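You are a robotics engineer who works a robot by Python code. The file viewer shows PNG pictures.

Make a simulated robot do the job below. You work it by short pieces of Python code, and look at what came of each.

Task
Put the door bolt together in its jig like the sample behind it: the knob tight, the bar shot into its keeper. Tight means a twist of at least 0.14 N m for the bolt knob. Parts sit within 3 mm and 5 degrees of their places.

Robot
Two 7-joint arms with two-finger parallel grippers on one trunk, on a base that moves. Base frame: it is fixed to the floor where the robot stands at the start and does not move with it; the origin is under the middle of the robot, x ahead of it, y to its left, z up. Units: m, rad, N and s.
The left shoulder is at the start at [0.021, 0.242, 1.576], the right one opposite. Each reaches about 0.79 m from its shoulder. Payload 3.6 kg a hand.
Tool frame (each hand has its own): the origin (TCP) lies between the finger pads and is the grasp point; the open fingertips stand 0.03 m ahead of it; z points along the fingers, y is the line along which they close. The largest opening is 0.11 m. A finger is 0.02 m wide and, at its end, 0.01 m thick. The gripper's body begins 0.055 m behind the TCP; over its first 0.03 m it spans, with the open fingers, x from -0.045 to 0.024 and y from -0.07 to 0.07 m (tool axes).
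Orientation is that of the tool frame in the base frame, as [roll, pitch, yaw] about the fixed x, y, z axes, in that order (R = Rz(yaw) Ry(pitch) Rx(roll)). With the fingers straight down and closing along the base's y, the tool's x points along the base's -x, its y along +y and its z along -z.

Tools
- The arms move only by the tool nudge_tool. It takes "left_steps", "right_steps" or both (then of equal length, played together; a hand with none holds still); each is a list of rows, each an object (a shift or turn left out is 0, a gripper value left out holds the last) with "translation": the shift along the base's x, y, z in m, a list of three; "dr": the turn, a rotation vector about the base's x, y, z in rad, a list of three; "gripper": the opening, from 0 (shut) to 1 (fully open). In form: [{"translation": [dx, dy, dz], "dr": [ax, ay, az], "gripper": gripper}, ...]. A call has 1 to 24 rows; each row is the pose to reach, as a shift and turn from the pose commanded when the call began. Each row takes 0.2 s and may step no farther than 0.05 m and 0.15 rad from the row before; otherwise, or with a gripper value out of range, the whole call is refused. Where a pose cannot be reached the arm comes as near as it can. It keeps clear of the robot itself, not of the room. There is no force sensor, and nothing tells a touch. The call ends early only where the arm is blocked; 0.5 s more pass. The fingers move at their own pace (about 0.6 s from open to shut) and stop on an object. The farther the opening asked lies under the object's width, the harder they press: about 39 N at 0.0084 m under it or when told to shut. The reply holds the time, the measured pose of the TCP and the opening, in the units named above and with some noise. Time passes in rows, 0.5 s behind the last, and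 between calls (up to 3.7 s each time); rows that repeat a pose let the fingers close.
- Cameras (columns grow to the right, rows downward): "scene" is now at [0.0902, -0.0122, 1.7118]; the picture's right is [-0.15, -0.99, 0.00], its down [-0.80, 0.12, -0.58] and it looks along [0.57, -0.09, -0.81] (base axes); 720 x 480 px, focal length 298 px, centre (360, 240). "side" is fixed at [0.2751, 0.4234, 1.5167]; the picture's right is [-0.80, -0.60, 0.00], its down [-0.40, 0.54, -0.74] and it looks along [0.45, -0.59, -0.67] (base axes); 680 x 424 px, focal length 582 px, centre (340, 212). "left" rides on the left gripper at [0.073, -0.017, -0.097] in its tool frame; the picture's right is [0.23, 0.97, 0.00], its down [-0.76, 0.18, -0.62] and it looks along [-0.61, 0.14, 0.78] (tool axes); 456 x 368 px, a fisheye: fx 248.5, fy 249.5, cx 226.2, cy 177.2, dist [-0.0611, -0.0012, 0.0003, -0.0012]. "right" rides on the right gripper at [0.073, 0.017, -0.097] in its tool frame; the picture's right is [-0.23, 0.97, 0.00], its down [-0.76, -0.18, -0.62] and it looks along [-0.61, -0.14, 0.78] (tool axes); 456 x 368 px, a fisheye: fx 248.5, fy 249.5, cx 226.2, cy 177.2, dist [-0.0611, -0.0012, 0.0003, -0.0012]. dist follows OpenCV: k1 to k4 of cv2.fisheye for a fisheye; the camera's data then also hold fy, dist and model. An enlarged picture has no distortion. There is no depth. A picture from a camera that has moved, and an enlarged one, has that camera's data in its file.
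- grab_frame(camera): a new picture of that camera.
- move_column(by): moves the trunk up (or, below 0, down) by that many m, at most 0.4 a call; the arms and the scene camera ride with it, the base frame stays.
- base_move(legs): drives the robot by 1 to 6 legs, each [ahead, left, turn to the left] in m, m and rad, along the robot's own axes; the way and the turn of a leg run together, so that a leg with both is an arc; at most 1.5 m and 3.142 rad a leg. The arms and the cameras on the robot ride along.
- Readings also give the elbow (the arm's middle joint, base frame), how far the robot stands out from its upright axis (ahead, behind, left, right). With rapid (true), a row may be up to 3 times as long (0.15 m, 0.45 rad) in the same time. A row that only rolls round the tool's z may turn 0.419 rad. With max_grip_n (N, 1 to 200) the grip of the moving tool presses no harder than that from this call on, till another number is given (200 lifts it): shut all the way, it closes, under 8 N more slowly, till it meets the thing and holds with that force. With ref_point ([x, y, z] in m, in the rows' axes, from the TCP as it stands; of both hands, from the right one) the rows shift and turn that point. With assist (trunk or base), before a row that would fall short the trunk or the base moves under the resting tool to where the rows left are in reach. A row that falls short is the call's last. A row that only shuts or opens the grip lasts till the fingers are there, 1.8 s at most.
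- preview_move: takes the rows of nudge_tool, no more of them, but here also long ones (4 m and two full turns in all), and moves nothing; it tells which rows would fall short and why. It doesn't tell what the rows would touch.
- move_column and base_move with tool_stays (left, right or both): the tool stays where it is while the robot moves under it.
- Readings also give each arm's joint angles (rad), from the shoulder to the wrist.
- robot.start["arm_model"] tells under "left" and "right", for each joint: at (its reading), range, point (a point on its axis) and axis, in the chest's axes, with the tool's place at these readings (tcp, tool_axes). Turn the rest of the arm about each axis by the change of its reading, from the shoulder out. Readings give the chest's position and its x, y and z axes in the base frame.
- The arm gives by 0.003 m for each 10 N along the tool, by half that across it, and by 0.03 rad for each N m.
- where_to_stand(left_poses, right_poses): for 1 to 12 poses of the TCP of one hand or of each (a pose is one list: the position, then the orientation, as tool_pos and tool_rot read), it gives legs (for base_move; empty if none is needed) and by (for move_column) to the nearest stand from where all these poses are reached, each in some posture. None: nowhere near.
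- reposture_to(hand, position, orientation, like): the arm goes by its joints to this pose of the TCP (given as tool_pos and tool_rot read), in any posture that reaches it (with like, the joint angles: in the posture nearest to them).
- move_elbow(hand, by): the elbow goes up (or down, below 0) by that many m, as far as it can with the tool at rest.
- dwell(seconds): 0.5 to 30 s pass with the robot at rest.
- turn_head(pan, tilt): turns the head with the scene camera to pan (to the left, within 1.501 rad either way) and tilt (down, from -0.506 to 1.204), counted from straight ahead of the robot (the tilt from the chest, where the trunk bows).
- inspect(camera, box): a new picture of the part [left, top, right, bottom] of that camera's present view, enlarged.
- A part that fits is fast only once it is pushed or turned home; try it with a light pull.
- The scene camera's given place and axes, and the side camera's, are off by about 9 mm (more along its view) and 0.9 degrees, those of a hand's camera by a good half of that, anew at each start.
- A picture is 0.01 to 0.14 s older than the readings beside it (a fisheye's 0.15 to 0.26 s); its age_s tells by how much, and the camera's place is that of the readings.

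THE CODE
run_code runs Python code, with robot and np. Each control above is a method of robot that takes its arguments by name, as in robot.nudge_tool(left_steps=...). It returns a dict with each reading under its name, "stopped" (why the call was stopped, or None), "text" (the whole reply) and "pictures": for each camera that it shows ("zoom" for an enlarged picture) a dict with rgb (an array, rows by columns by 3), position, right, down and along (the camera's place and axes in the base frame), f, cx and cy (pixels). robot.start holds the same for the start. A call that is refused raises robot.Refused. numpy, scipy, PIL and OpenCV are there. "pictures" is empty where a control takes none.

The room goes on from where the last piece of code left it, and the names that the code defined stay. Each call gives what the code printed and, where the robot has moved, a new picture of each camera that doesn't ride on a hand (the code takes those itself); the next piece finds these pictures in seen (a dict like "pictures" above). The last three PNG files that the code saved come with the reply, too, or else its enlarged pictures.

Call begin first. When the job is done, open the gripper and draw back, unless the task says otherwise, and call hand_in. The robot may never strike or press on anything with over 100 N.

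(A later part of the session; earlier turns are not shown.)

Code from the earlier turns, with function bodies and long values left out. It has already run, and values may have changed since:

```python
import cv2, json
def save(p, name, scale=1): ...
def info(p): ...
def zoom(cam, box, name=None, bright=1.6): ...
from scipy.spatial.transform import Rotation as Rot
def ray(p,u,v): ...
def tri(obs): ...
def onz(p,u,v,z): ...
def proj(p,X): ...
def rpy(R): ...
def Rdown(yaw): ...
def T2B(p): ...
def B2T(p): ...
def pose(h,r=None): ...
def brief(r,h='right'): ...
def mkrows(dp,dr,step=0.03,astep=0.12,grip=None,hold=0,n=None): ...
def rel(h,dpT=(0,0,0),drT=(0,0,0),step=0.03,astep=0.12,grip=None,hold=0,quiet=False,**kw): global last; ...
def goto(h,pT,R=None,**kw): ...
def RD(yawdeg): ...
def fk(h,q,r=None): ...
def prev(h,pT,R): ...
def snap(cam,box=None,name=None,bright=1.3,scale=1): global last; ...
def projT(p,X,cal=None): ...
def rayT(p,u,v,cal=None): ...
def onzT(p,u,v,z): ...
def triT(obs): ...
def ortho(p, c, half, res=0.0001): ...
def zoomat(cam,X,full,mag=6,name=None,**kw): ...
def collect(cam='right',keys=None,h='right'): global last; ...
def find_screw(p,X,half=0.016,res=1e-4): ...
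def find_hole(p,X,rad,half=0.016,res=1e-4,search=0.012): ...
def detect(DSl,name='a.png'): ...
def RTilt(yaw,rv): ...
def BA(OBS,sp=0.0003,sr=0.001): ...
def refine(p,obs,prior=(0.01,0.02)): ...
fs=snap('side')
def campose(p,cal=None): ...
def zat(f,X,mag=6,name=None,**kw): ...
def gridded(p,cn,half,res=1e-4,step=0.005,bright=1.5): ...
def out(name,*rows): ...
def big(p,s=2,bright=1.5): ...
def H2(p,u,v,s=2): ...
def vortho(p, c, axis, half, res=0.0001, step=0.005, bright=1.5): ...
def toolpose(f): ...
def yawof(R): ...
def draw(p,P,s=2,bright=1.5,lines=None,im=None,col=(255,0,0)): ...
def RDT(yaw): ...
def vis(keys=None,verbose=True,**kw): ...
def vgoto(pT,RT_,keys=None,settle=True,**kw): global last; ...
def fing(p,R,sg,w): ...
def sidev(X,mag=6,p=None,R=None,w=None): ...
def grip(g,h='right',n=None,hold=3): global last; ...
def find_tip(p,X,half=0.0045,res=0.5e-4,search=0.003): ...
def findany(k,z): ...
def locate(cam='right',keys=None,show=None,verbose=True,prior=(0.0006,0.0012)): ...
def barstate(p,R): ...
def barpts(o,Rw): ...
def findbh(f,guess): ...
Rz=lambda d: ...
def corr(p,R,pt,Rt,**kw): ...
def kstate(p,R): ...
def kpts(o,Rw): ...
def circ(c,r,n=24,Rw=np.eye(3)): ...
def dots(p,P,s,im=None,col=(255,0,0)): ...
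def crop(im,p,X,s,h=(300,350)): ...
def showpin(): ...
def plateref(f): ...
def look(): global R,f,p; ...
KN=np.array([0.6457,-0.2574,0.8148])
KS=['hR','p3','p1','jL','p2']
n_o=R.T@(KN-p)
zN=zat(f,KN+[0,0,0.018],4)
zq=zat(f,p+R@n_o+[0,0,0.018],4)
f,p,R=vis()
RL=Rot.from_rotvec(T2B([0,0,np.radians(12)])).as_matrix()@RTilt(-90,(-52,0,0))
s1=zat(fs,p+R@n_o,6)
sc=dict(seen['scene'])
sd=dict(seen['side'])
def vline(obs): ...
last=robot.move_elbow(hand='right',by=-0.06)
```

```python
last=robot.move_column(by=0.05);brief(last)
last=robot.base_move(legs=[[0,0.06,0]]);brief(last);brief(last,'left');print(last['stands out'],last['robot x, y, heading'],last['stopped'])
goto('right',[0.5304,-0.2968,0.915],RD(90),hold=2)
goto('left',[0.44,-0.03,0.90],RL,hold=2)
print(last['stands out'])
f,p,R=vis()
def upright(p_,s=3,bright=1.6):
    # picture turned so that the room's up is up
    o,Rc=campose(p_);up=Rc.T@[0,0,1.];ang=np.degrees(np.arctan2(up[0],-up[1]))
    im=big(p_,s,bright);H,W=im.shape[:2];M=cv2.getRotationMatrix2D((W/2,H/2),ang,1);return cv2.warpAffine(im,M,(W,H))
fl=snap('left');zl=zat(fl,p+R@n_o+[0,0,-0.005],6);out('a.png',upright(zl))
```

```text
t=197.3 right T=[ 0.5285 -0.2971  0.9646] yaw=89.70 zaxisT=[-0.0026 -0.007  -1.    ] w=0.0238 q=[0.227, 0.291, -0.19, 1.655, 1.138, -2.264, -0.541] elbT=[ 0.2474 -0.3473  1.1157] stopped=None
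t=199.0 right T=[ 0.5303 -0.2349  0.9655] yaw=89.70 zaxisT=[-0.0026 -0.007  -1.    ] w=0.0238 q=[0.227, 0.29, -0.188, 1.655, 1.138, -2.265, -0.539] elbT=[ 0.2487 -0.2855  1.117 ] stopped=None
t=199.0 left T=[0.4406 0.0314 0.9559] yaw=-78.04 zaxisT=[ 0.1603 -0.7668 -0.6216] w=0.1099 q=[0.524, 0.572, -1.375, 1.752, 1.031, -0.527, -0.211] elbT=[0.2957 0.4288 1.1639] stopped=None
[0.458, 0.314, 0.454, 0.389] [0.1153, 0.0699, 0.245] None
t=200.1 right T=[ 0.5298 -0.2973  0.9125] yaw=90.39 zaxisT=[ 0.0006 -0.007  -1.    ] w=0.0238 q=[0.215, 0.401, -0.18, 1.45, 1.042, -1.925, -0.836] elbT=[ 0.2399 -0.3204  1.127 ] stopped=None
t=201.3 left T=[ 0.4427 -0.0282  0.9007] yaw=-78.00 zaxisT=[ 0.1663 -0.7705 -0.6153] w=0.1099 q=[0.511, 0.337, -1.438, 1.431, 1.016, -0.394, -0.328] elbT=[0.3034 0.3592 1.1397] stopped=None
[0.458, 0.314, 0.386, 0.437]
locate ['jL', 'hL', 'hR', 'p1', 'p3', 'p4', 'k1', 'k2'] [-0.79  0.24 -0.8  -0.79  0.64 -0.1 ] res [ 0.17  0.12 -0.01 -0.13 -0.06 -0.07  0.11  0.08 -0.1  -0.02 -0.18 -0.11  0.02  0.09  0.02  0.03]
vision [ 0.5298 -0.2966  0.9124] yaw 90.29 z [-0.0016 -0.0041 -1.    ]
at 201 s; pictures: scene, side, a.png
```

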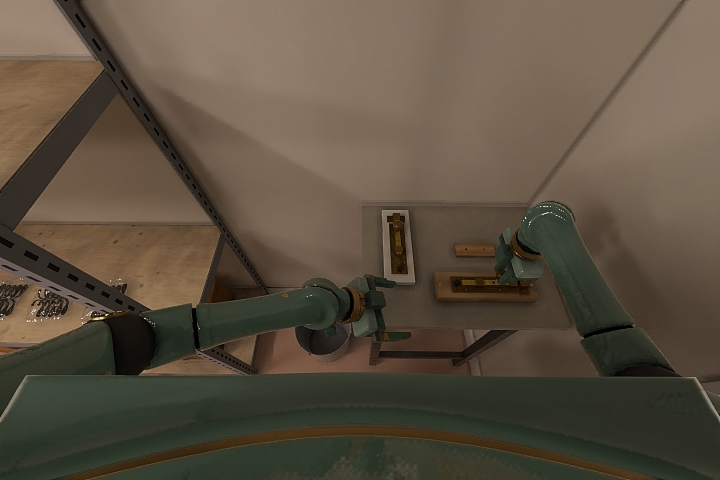

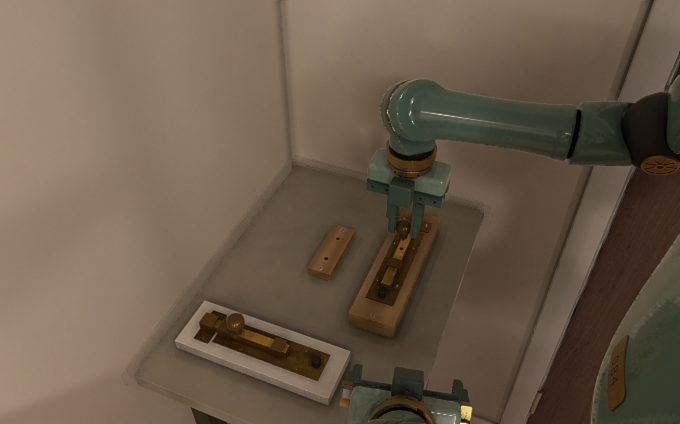

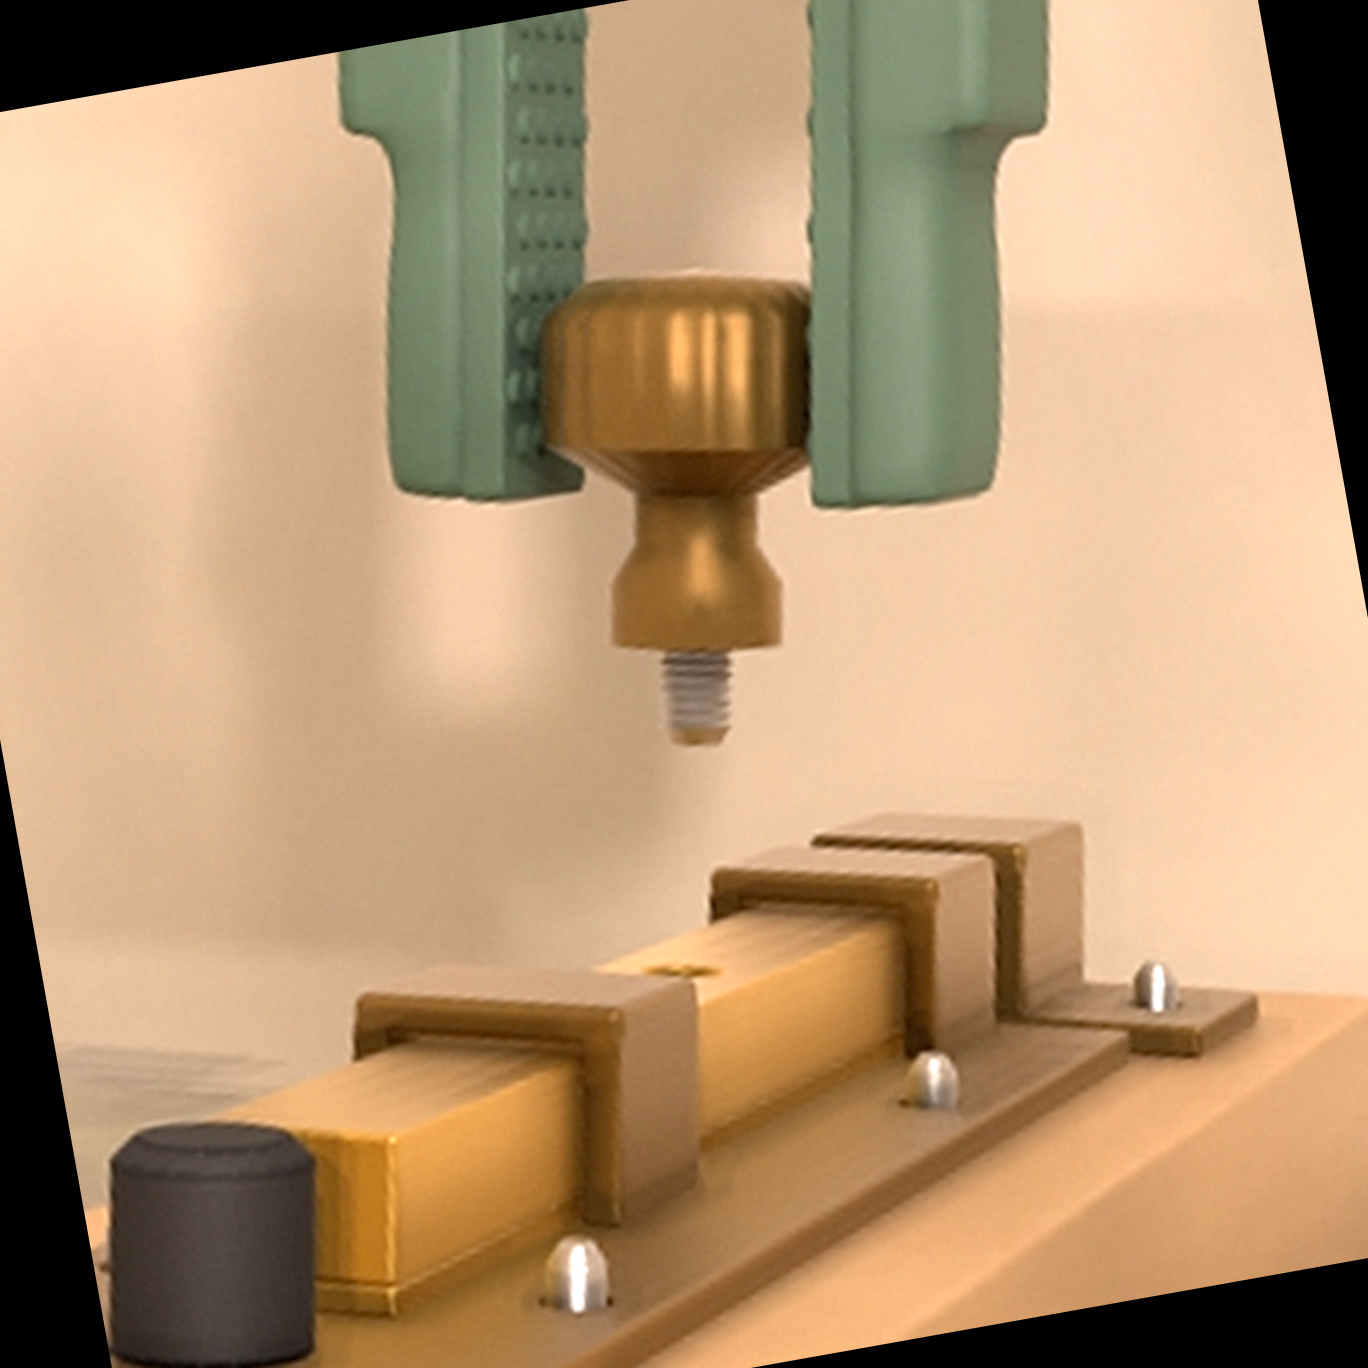

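```python
BH,im=findbh(f,[0.5304,-0.2968,0.8452])
zq=zat(f,p+R@n_o+[0,0,0.010],4);c=p+R@n_o;print('base',c)
g1=gridded(zq,c,(0.012,0.012),res=0.5e-4,step=0.002);g2=gridded(zat(f,BH,6),BH,(0.012,0.012),res=0.5e-4,step=0.002)
Rt=RDT(90)
corr(p,R,BH+[0,0,0.0102]-Rt@n_o,Rt,step=0.005,hold=3)
KJ=['p3','p4','p1','p2','k1','k2','hL','hR','jL']
f,p,R=vis(keys=KJ);c=p+R@n_o;print('base-hole',c-BH)
def views(c,name='a.png'):
    fl=snap('left');zl=zat(fl,[0.5304,-0.2968,0.858],6);a=upright(zl)[330:1030,334:1034]
    s1=zat(fs,c,6);b=dots(s1,circ(c,0.007),4);dots(s1,circ(BH,0.0033),4,b,(0,255,0));b=crop(b,s1,BH+[0,0,0.01],4,(350,300))
    zs=zoomat('scene',c,snap('scene'),6);d=crop(big(zs,4),zs,BH+[0,0,0.01],4,(350,300))
    out(name,[a,b,d]);return zl
zl=views(c);out('b.png',[g1,g2])
```

```text
bar hole [ 0.5306 -0.2956  0.8452]
base [ 0.5297 -0.2973  0.8713]
t=202.8 right T=[ 0.5319 -0.2961  0.8971] yaw=89.76 zaxisT=[-0.0006  0.004  -1.    ] w=0.0238 q=[0.225, 0.393, -0.195, 1.386, 1.011, -1.852, -0.874] elbT=[ 0.2443 -0.3164  1.1275] stopped=None
locate ['p3', 'p4', 'p1', 'k1', 'hL', 'hR', 'jL'] [-0.15 -0.73 -0.47  0.18 -0.63  0.9 ] res [-0.04 -0.03 -0.13 -0.05  0.09  0.08  0.11  0.11  0.   -0.04 -0.1  -0.12  0.05  0.03]
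vision [ 0.5315 -0.2959  0.8975] yaw 89.80 z [-0.0025  0.0041 -1.    ]
base-hole [ 0.0007 -0.0008  0.0112]
at 203 s; pictures: scene, side, a.png, b.png
```

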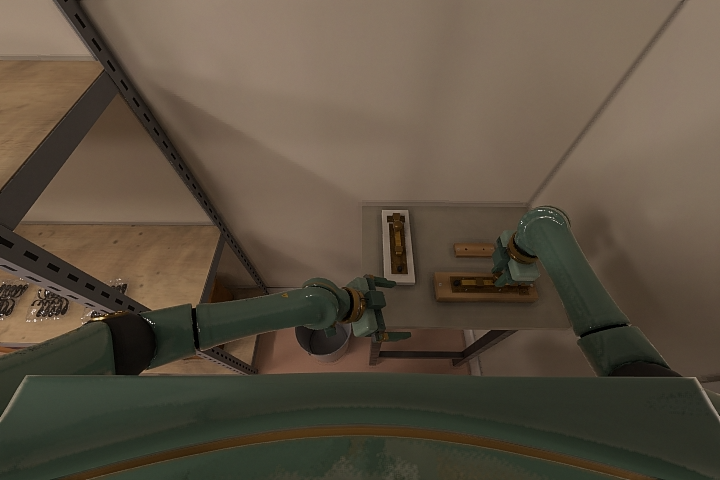

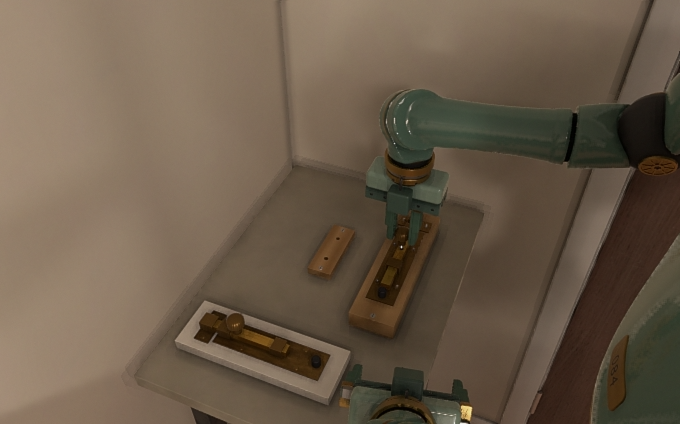

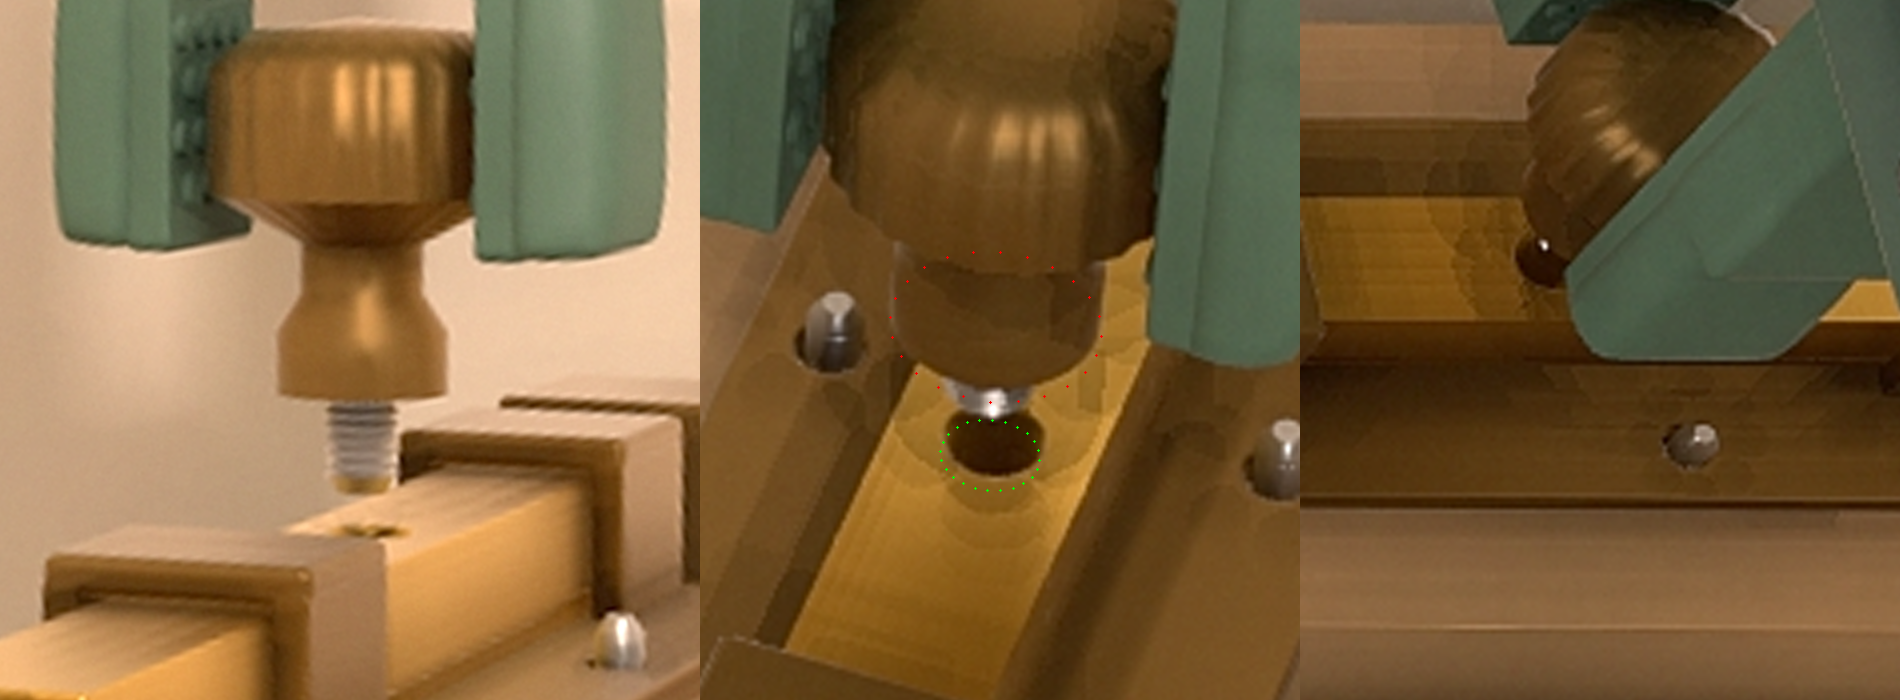

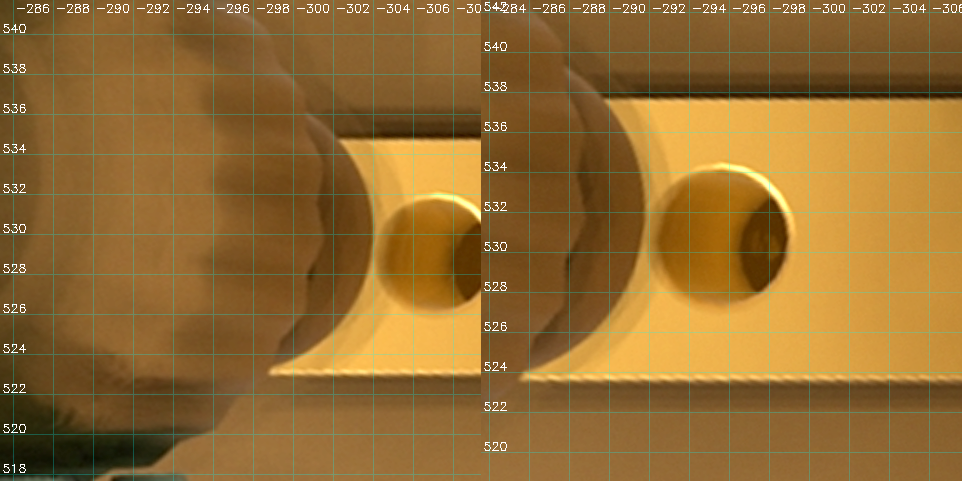

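```python
BH=np.array([0.5306,-0.2960,0.8460]);n_o=n_o+np.array([0.0002,0,-0.001])
rel('right',[-0.0006,0.0004,-0.002],step=0.001,hold=3)
f,p,R=vis(keys=KJ);c=p+R@n_o;print('base-hole',c-BH);zl=views(c,'a.png')
```

```text
t=204.1 right T=[ 0.5299 -0.294   0.8965] yaw=89.76 zaxisT=[-0.0006  0.004  -1.    ] w=0.0238 q=[0.22, 0.393, -0.195, 1.389, 1.009, -1.848, -0.874] elbT=[ 0.2438 -0.3169  1.1275] stopped=None
locate ['p3', 'p4', 'p1', 'k1', 'hL', 'hR', 'jL'] [-0.47 -0.15 -0.69 -0.31  0.69  1.15] res [-0.03  0.02 -0.2  -0.03  0.15  0.09  0.01  0.07 -0.02 -0.13 -0.02 -0.13  0.09  0.11]
vision [ 0.5298 -0.2951  0.8963] yaw 89.80 z [-0.0023  0.0039 -1.    ]
base-hole [-0.001   0.0003  0.0103]
at 204 s; pictures: scene, side, a.png
```

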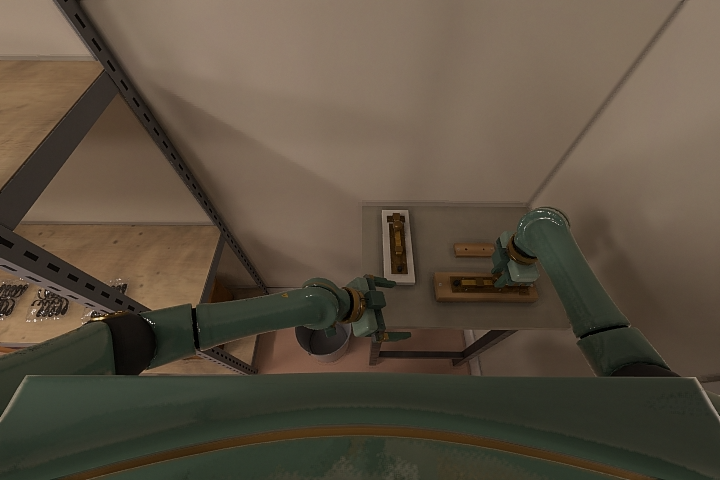

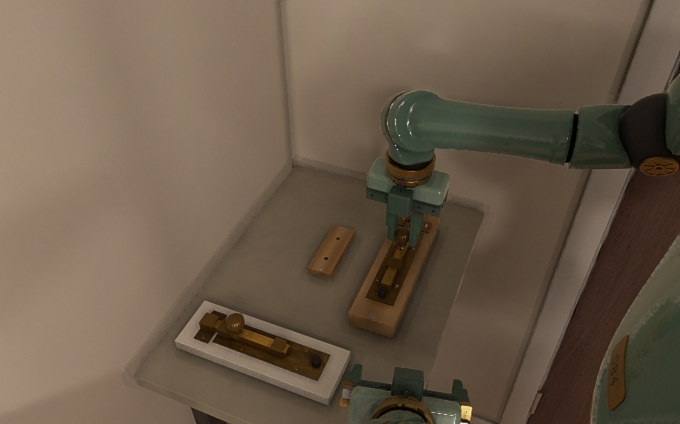

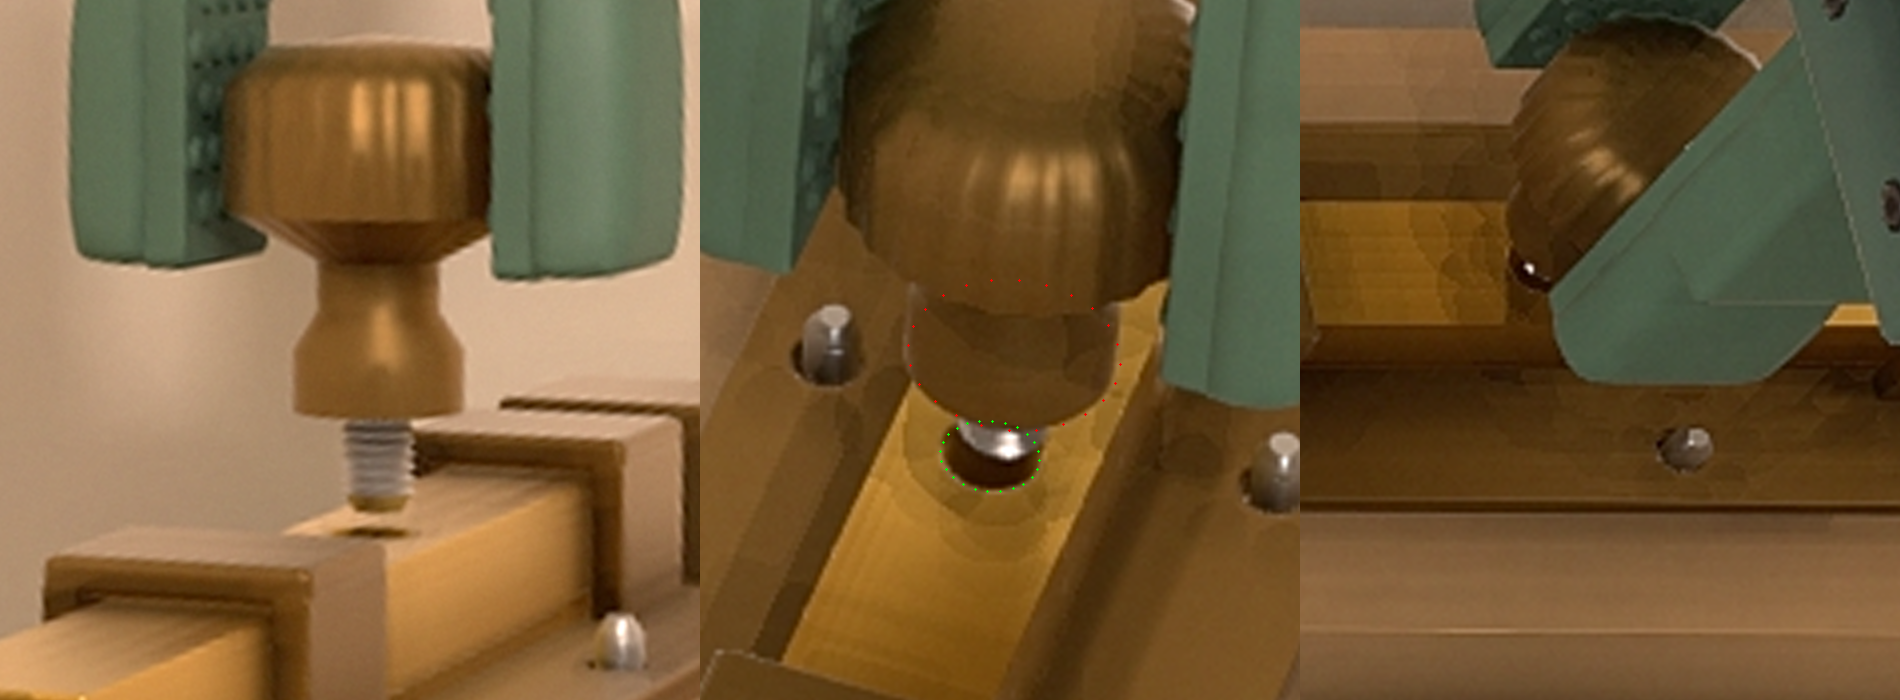

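```python
for i in range(3):
    e=c-BH
    rel('right',[-0.6*e[0],-0.6*e[1],-0.0005],hold=3,quiet=True)
    f,p,R=vis(keys=KJ,verbose=False);c=p+R@n_o;print('base-hole',c-BH)
    if np.linalg.norm((c-BH)[:2])<0.00045: break
zl=views(c,'a.png')
```

```text
vision [ 0.5304 -0.2953  0.8951] yaw 89.82 z [-0.0019  0.0046 -1.    ]
base-hole [-0.0003  0.0001  0.0091]
at 205 s; pictures: scene, side, a.png
```

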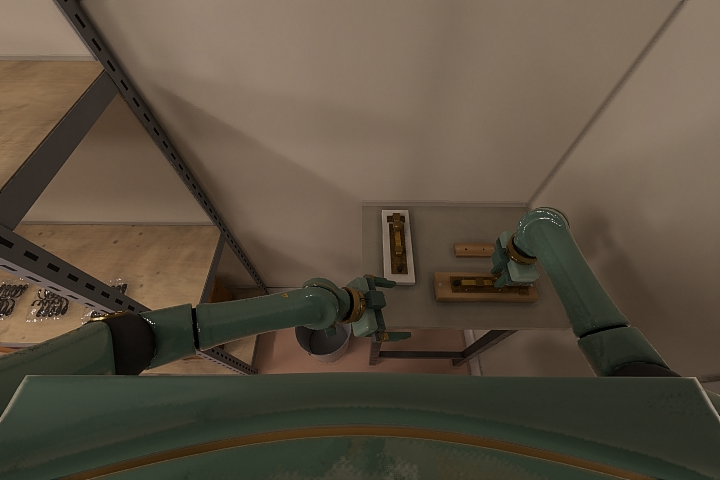

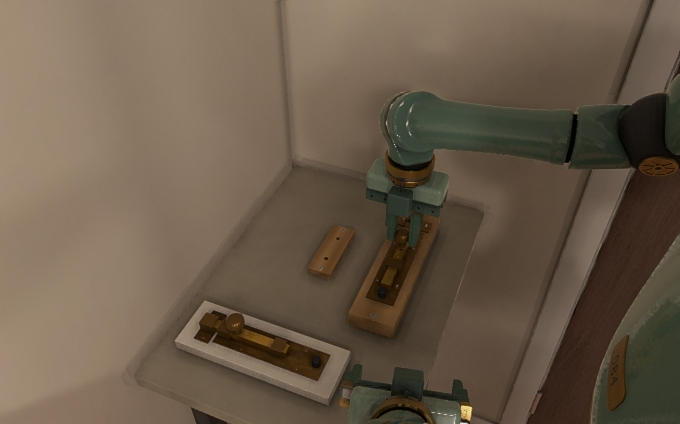

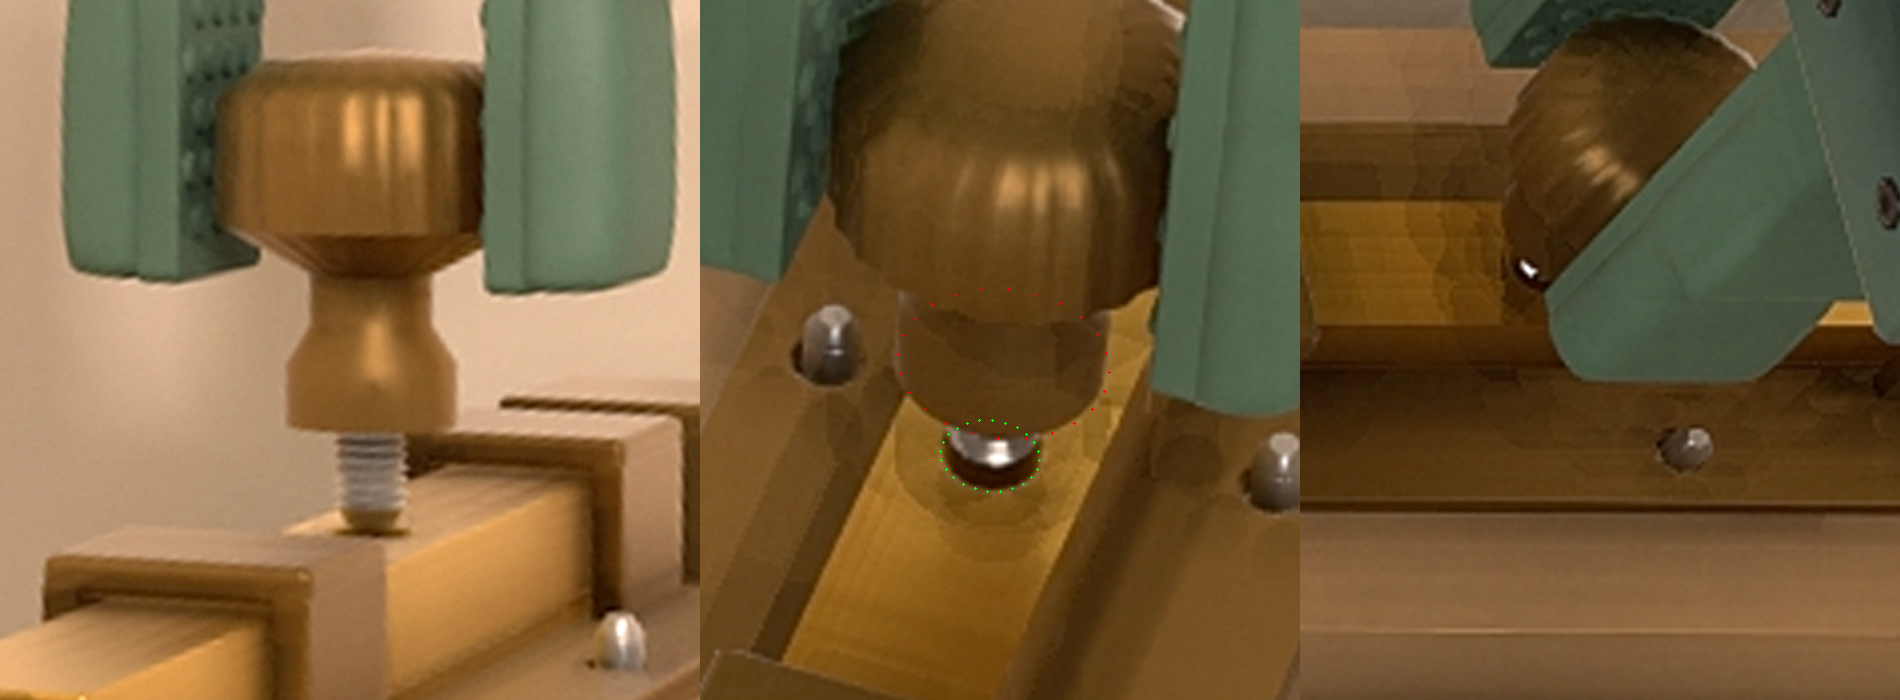

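```python
for i in range(3):
    rel('right',[0.0001 if i==0 else 0,0,-0.0015],step=0.00075,hold=2,quiet=True)
    f,p,R=vis(keys=KJ,verbose=False);c=p+R@n_o;print('base-hole',c-BH)
zl=views(c,'a.png')
```

```text
vision [ 0.531  -0.2955  0.894 ] yaw 89.83 z [-0.0027  0.004  -1.    ]
base-hole [ 0.0002 -0.0001  0.008 ]
vision [ 0.5307 -0.2955  0.8928] yaw 89.83 z [-0.0021  0.0045 -1.    ]
base-hole [-0.0001 -0.0001  0.0067]
vision [ 0.5308 -0.2958  0.8916] yaw 89.83 z [-0.0032  0.0051 -1.    ]
base-hole [ 0.     -0.0003  0.0055]
at 208 s; pictures: scene, side, a.png
```

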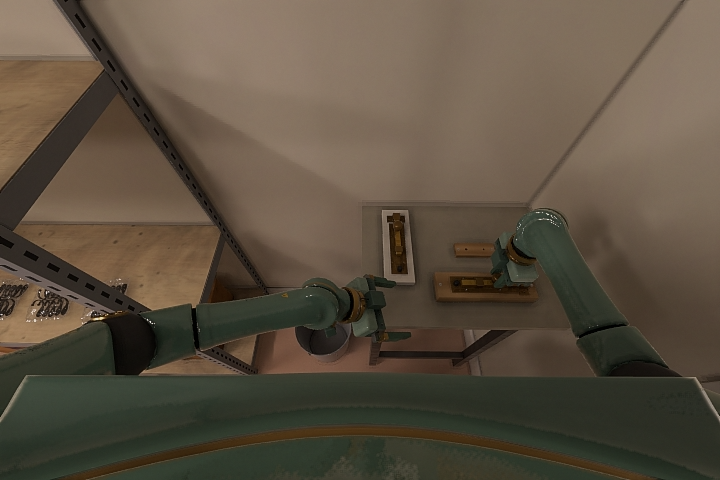

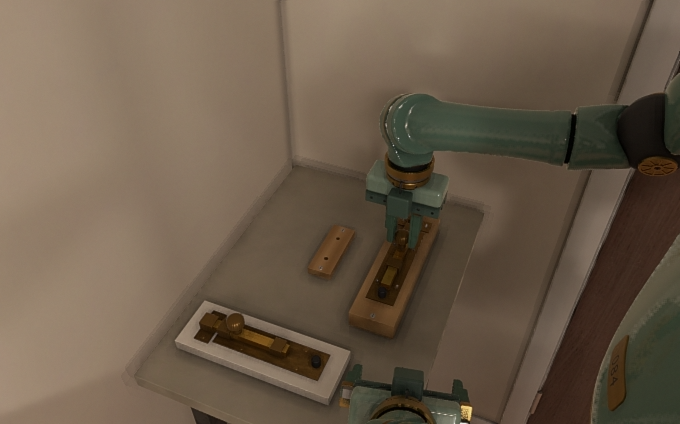

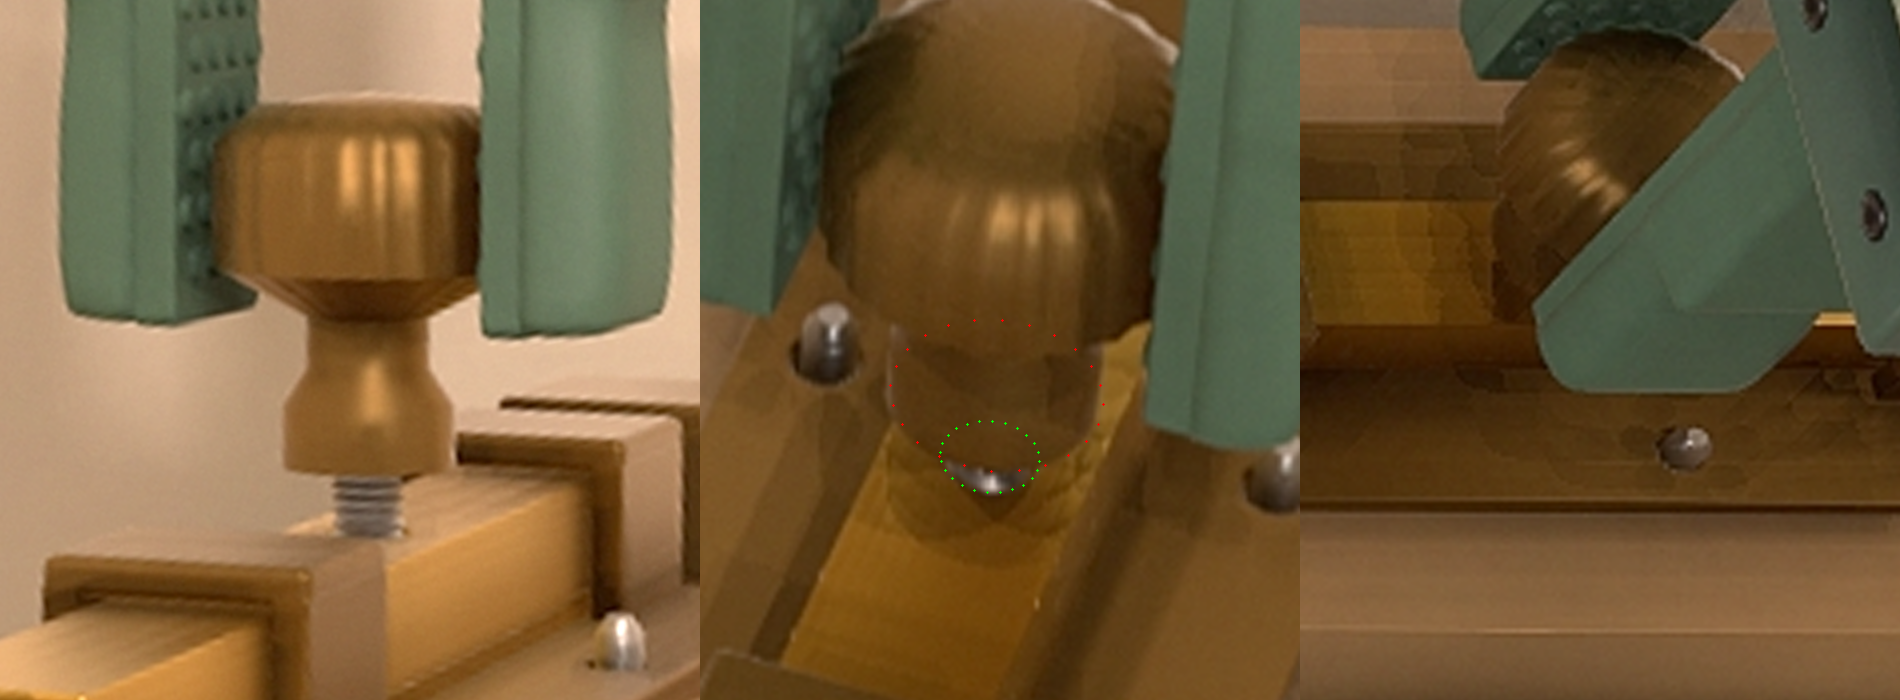

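```python
fl0=snap('left');uL,vL=projT(fl0,[0.5304,-0.2968,0.858]);BOXL=[uL-30.7,vL-30.7,uL+30.7,vL+30.7]
def leftview():
    zl=snap('left',BOXL);return upright(zl)[330:1030,334:1034].copy()
Lref=leftview()
def tm(im,box,sr=(60,25),ref=None):
    ref=Lref if ref is None else ref
    y0,y1,x0,x1=box;t=cv2.cvtColor(ref[y0:y1,x0:x1],cv2.COLOR_RGB2GRAY)
    Y0,X0=max(0,y0-sr[0]),max(0,x0-sr[1]);s=cv2.cvtColor(im[Y0:y1+sr[0],X0:x1+sr[1]],cv2.COLOR_RGB2GRAY)
    m=cv2.matchTemplate(s,t,cv2.TM_CCOEFF_NORMED);i,j=np.unravel_index(m.argmax(),m.shape);return i+Y0-y0,j+X0-x0,round(float(m.max()),2)
def gap(im):
    a=tm(im,(345,420,300,440),(75,25));b=tm(im,(605,680,580,660),(15,15))
    print('  knob drop mm %.2f lateral %.2f q'%((a[0]-b[0])/12,(a[1]-b[1])/12),a[2],b);return (a[0]-b[0])/12
ims=[]
for i in range(3):
    rel('right',[0,0,-0.001],hold=3,quiet=True)
    f,p,R=vis(keys=KJ,verbose=False);c=p+R@n_o;print('base-hole',c-BH)
    im=leftview();gap(im);ims.append(im[60:620,150:560])
out('a.png',ims)
```

```text
vision [ 0.5309 -0.2958  0.8906] yaw 89.78 z [-0.0025  0.0038 -1.    ]
base-hole [ 0.0001 -0.0004  0.0045]
  knob drop mm 1.17 lateral 0.00 q 0.99 (np.int64(1), np.int64(-2), 0.99)
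vision [ 0.5307 -0.2958  0.8904] yaw 89.78 z [ 0.0007  0.0048 -1.    ]
base-hole [ 0.0001 -0.0004  0.0044]
  knob drop mm 1.17 lateral 0.00 q 0.99 (np.int64(1), np.int64(0), 0.99)
vision [ 0.5307 -0.2958  0.8905] yaw 89.78 z [ 0.0007  0.005  -1.    ]
base-hole [ 0.     -0.0004  0.0044]
  knob drop mm 1.25 lateral 0.08 q 0.99 (np.int64(1), np.int64(-2), 0.99)
at 211 s; pictures: scene, side, a.png
```

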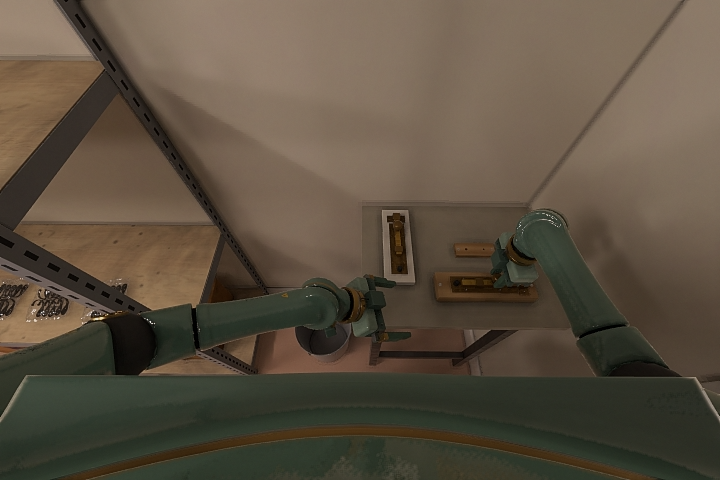

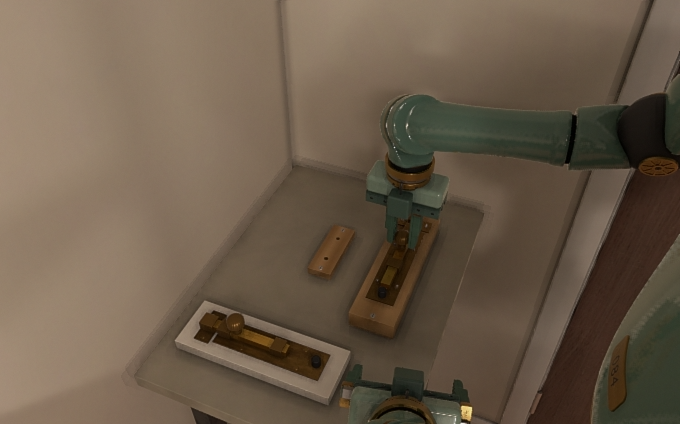

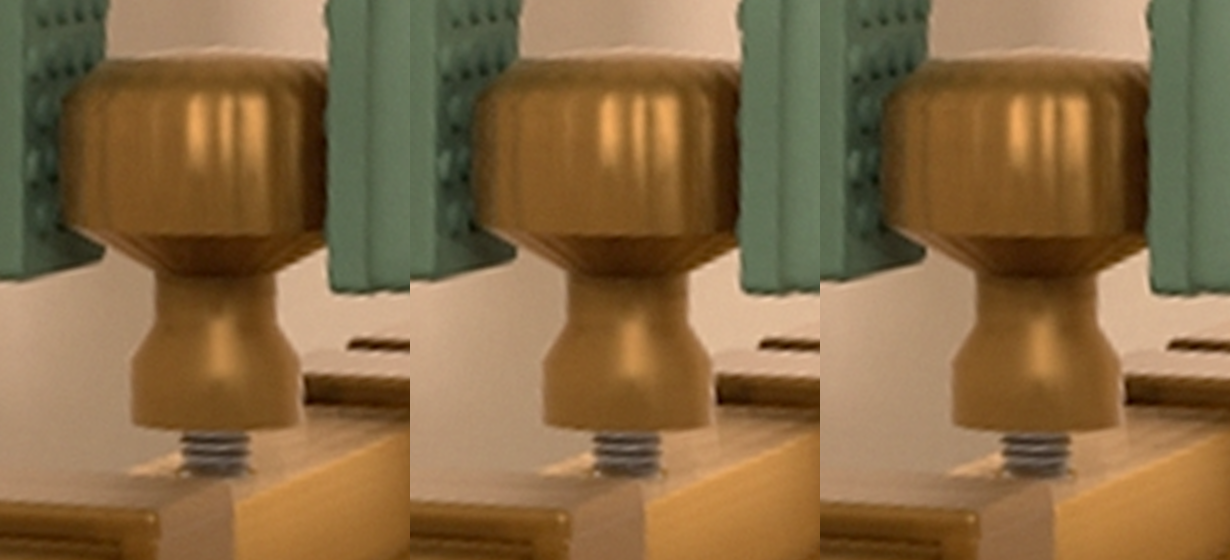

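```python
def turn(deg,dz=0,ref=None,astep=0.13,n=None,**kw):
    global last
    p_,R_=pose('right')
    k={} if ref is None else {'ref_point':(R_@ref).tolist()}
    if n is not None:k['max_grip_n']=n
    last=robot.nudge_tool(right_steps=mkrows(np.array([0,0,dz]),np.array([0,0,np.radians(deg)]),astep=astep,hold=2,**kw),**k)
    brief(last)
    if 'row' in last['text']: print([l for l in last['text'].split('\n') if 'row' in l])
grip(0,n=12)
ims=[]
for i in range(2):
    turn(-90,-0.00025,ref=n_o)
    im=leftview();gap(im);ims.append(im[60:620,100:620])
    f,p,R=vis(keys=KJ,verbose=False);c=p+R@n_o;print('base-hole',c-BH)
zq=zat(f,c+[0,0,0.018],4)
out('a.png',ims);out('b.png',[big(zN),big(zq)])
```

```text
t=211.3 right T=[ 0.5309 -0.2951  0.8907] yaw=89.82 zaxisT=[ 0.0036  0.001  -1.    ] w=0.0241 q=[0.225, 0.393, -0.204, 1.363, 0.991, -1.813, -0.894] elbT=[ 0.2455 -0.3136  1.1265] stopped=None
t=214.4 right T=[ 0.533  -0.2967  0.89  ] yaw=0.09 zaxisT=[ 0.001  -0.0036 -1.    ] w=0.0241 q=[0.225, 0.108, 0.173, 1.356, 0.686, -1.913, 0.426] elbT=[ 0.2496 -0.2384  1.1064] stopped=None
  knob drop mm 1.92 lateral 0.08 q 0.58 (np.int64(4), np.int64(-4), 0.99)
vision [ 0.5318 -0.2962  0.8905] yaw 0.07 z [ 0.0005 -0.0025 -1.    ]
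base-hole [ 0.0005 -0.0002  0.0045]
t=217.6 right T=[ 0.5312 -0.2974  0.8894] yaw=-90.16 zaxisT=[ 0.0026 -0.004  -1.    ] w=0.0241 q=[0.332, -0.171, 0.578, 1.36, 0.281, -1.859, 1.651] elbT=[ 0.2775 -0.1611  1.118 ] stopped=None
  knob drop mm 1.67 lateral -0.08 q 0.99 (np.int64(2), np.int64(-2), 0.98)
vision [ 0.5311 -0.2971  0.8901] yaw -90.04 z [ 0.0037 -0.0034 -1.    ]
base-hole [ 0.0007 -0.0005  0.004 ]
at 218 s; pictures: scene, side, a.png, b.png
```

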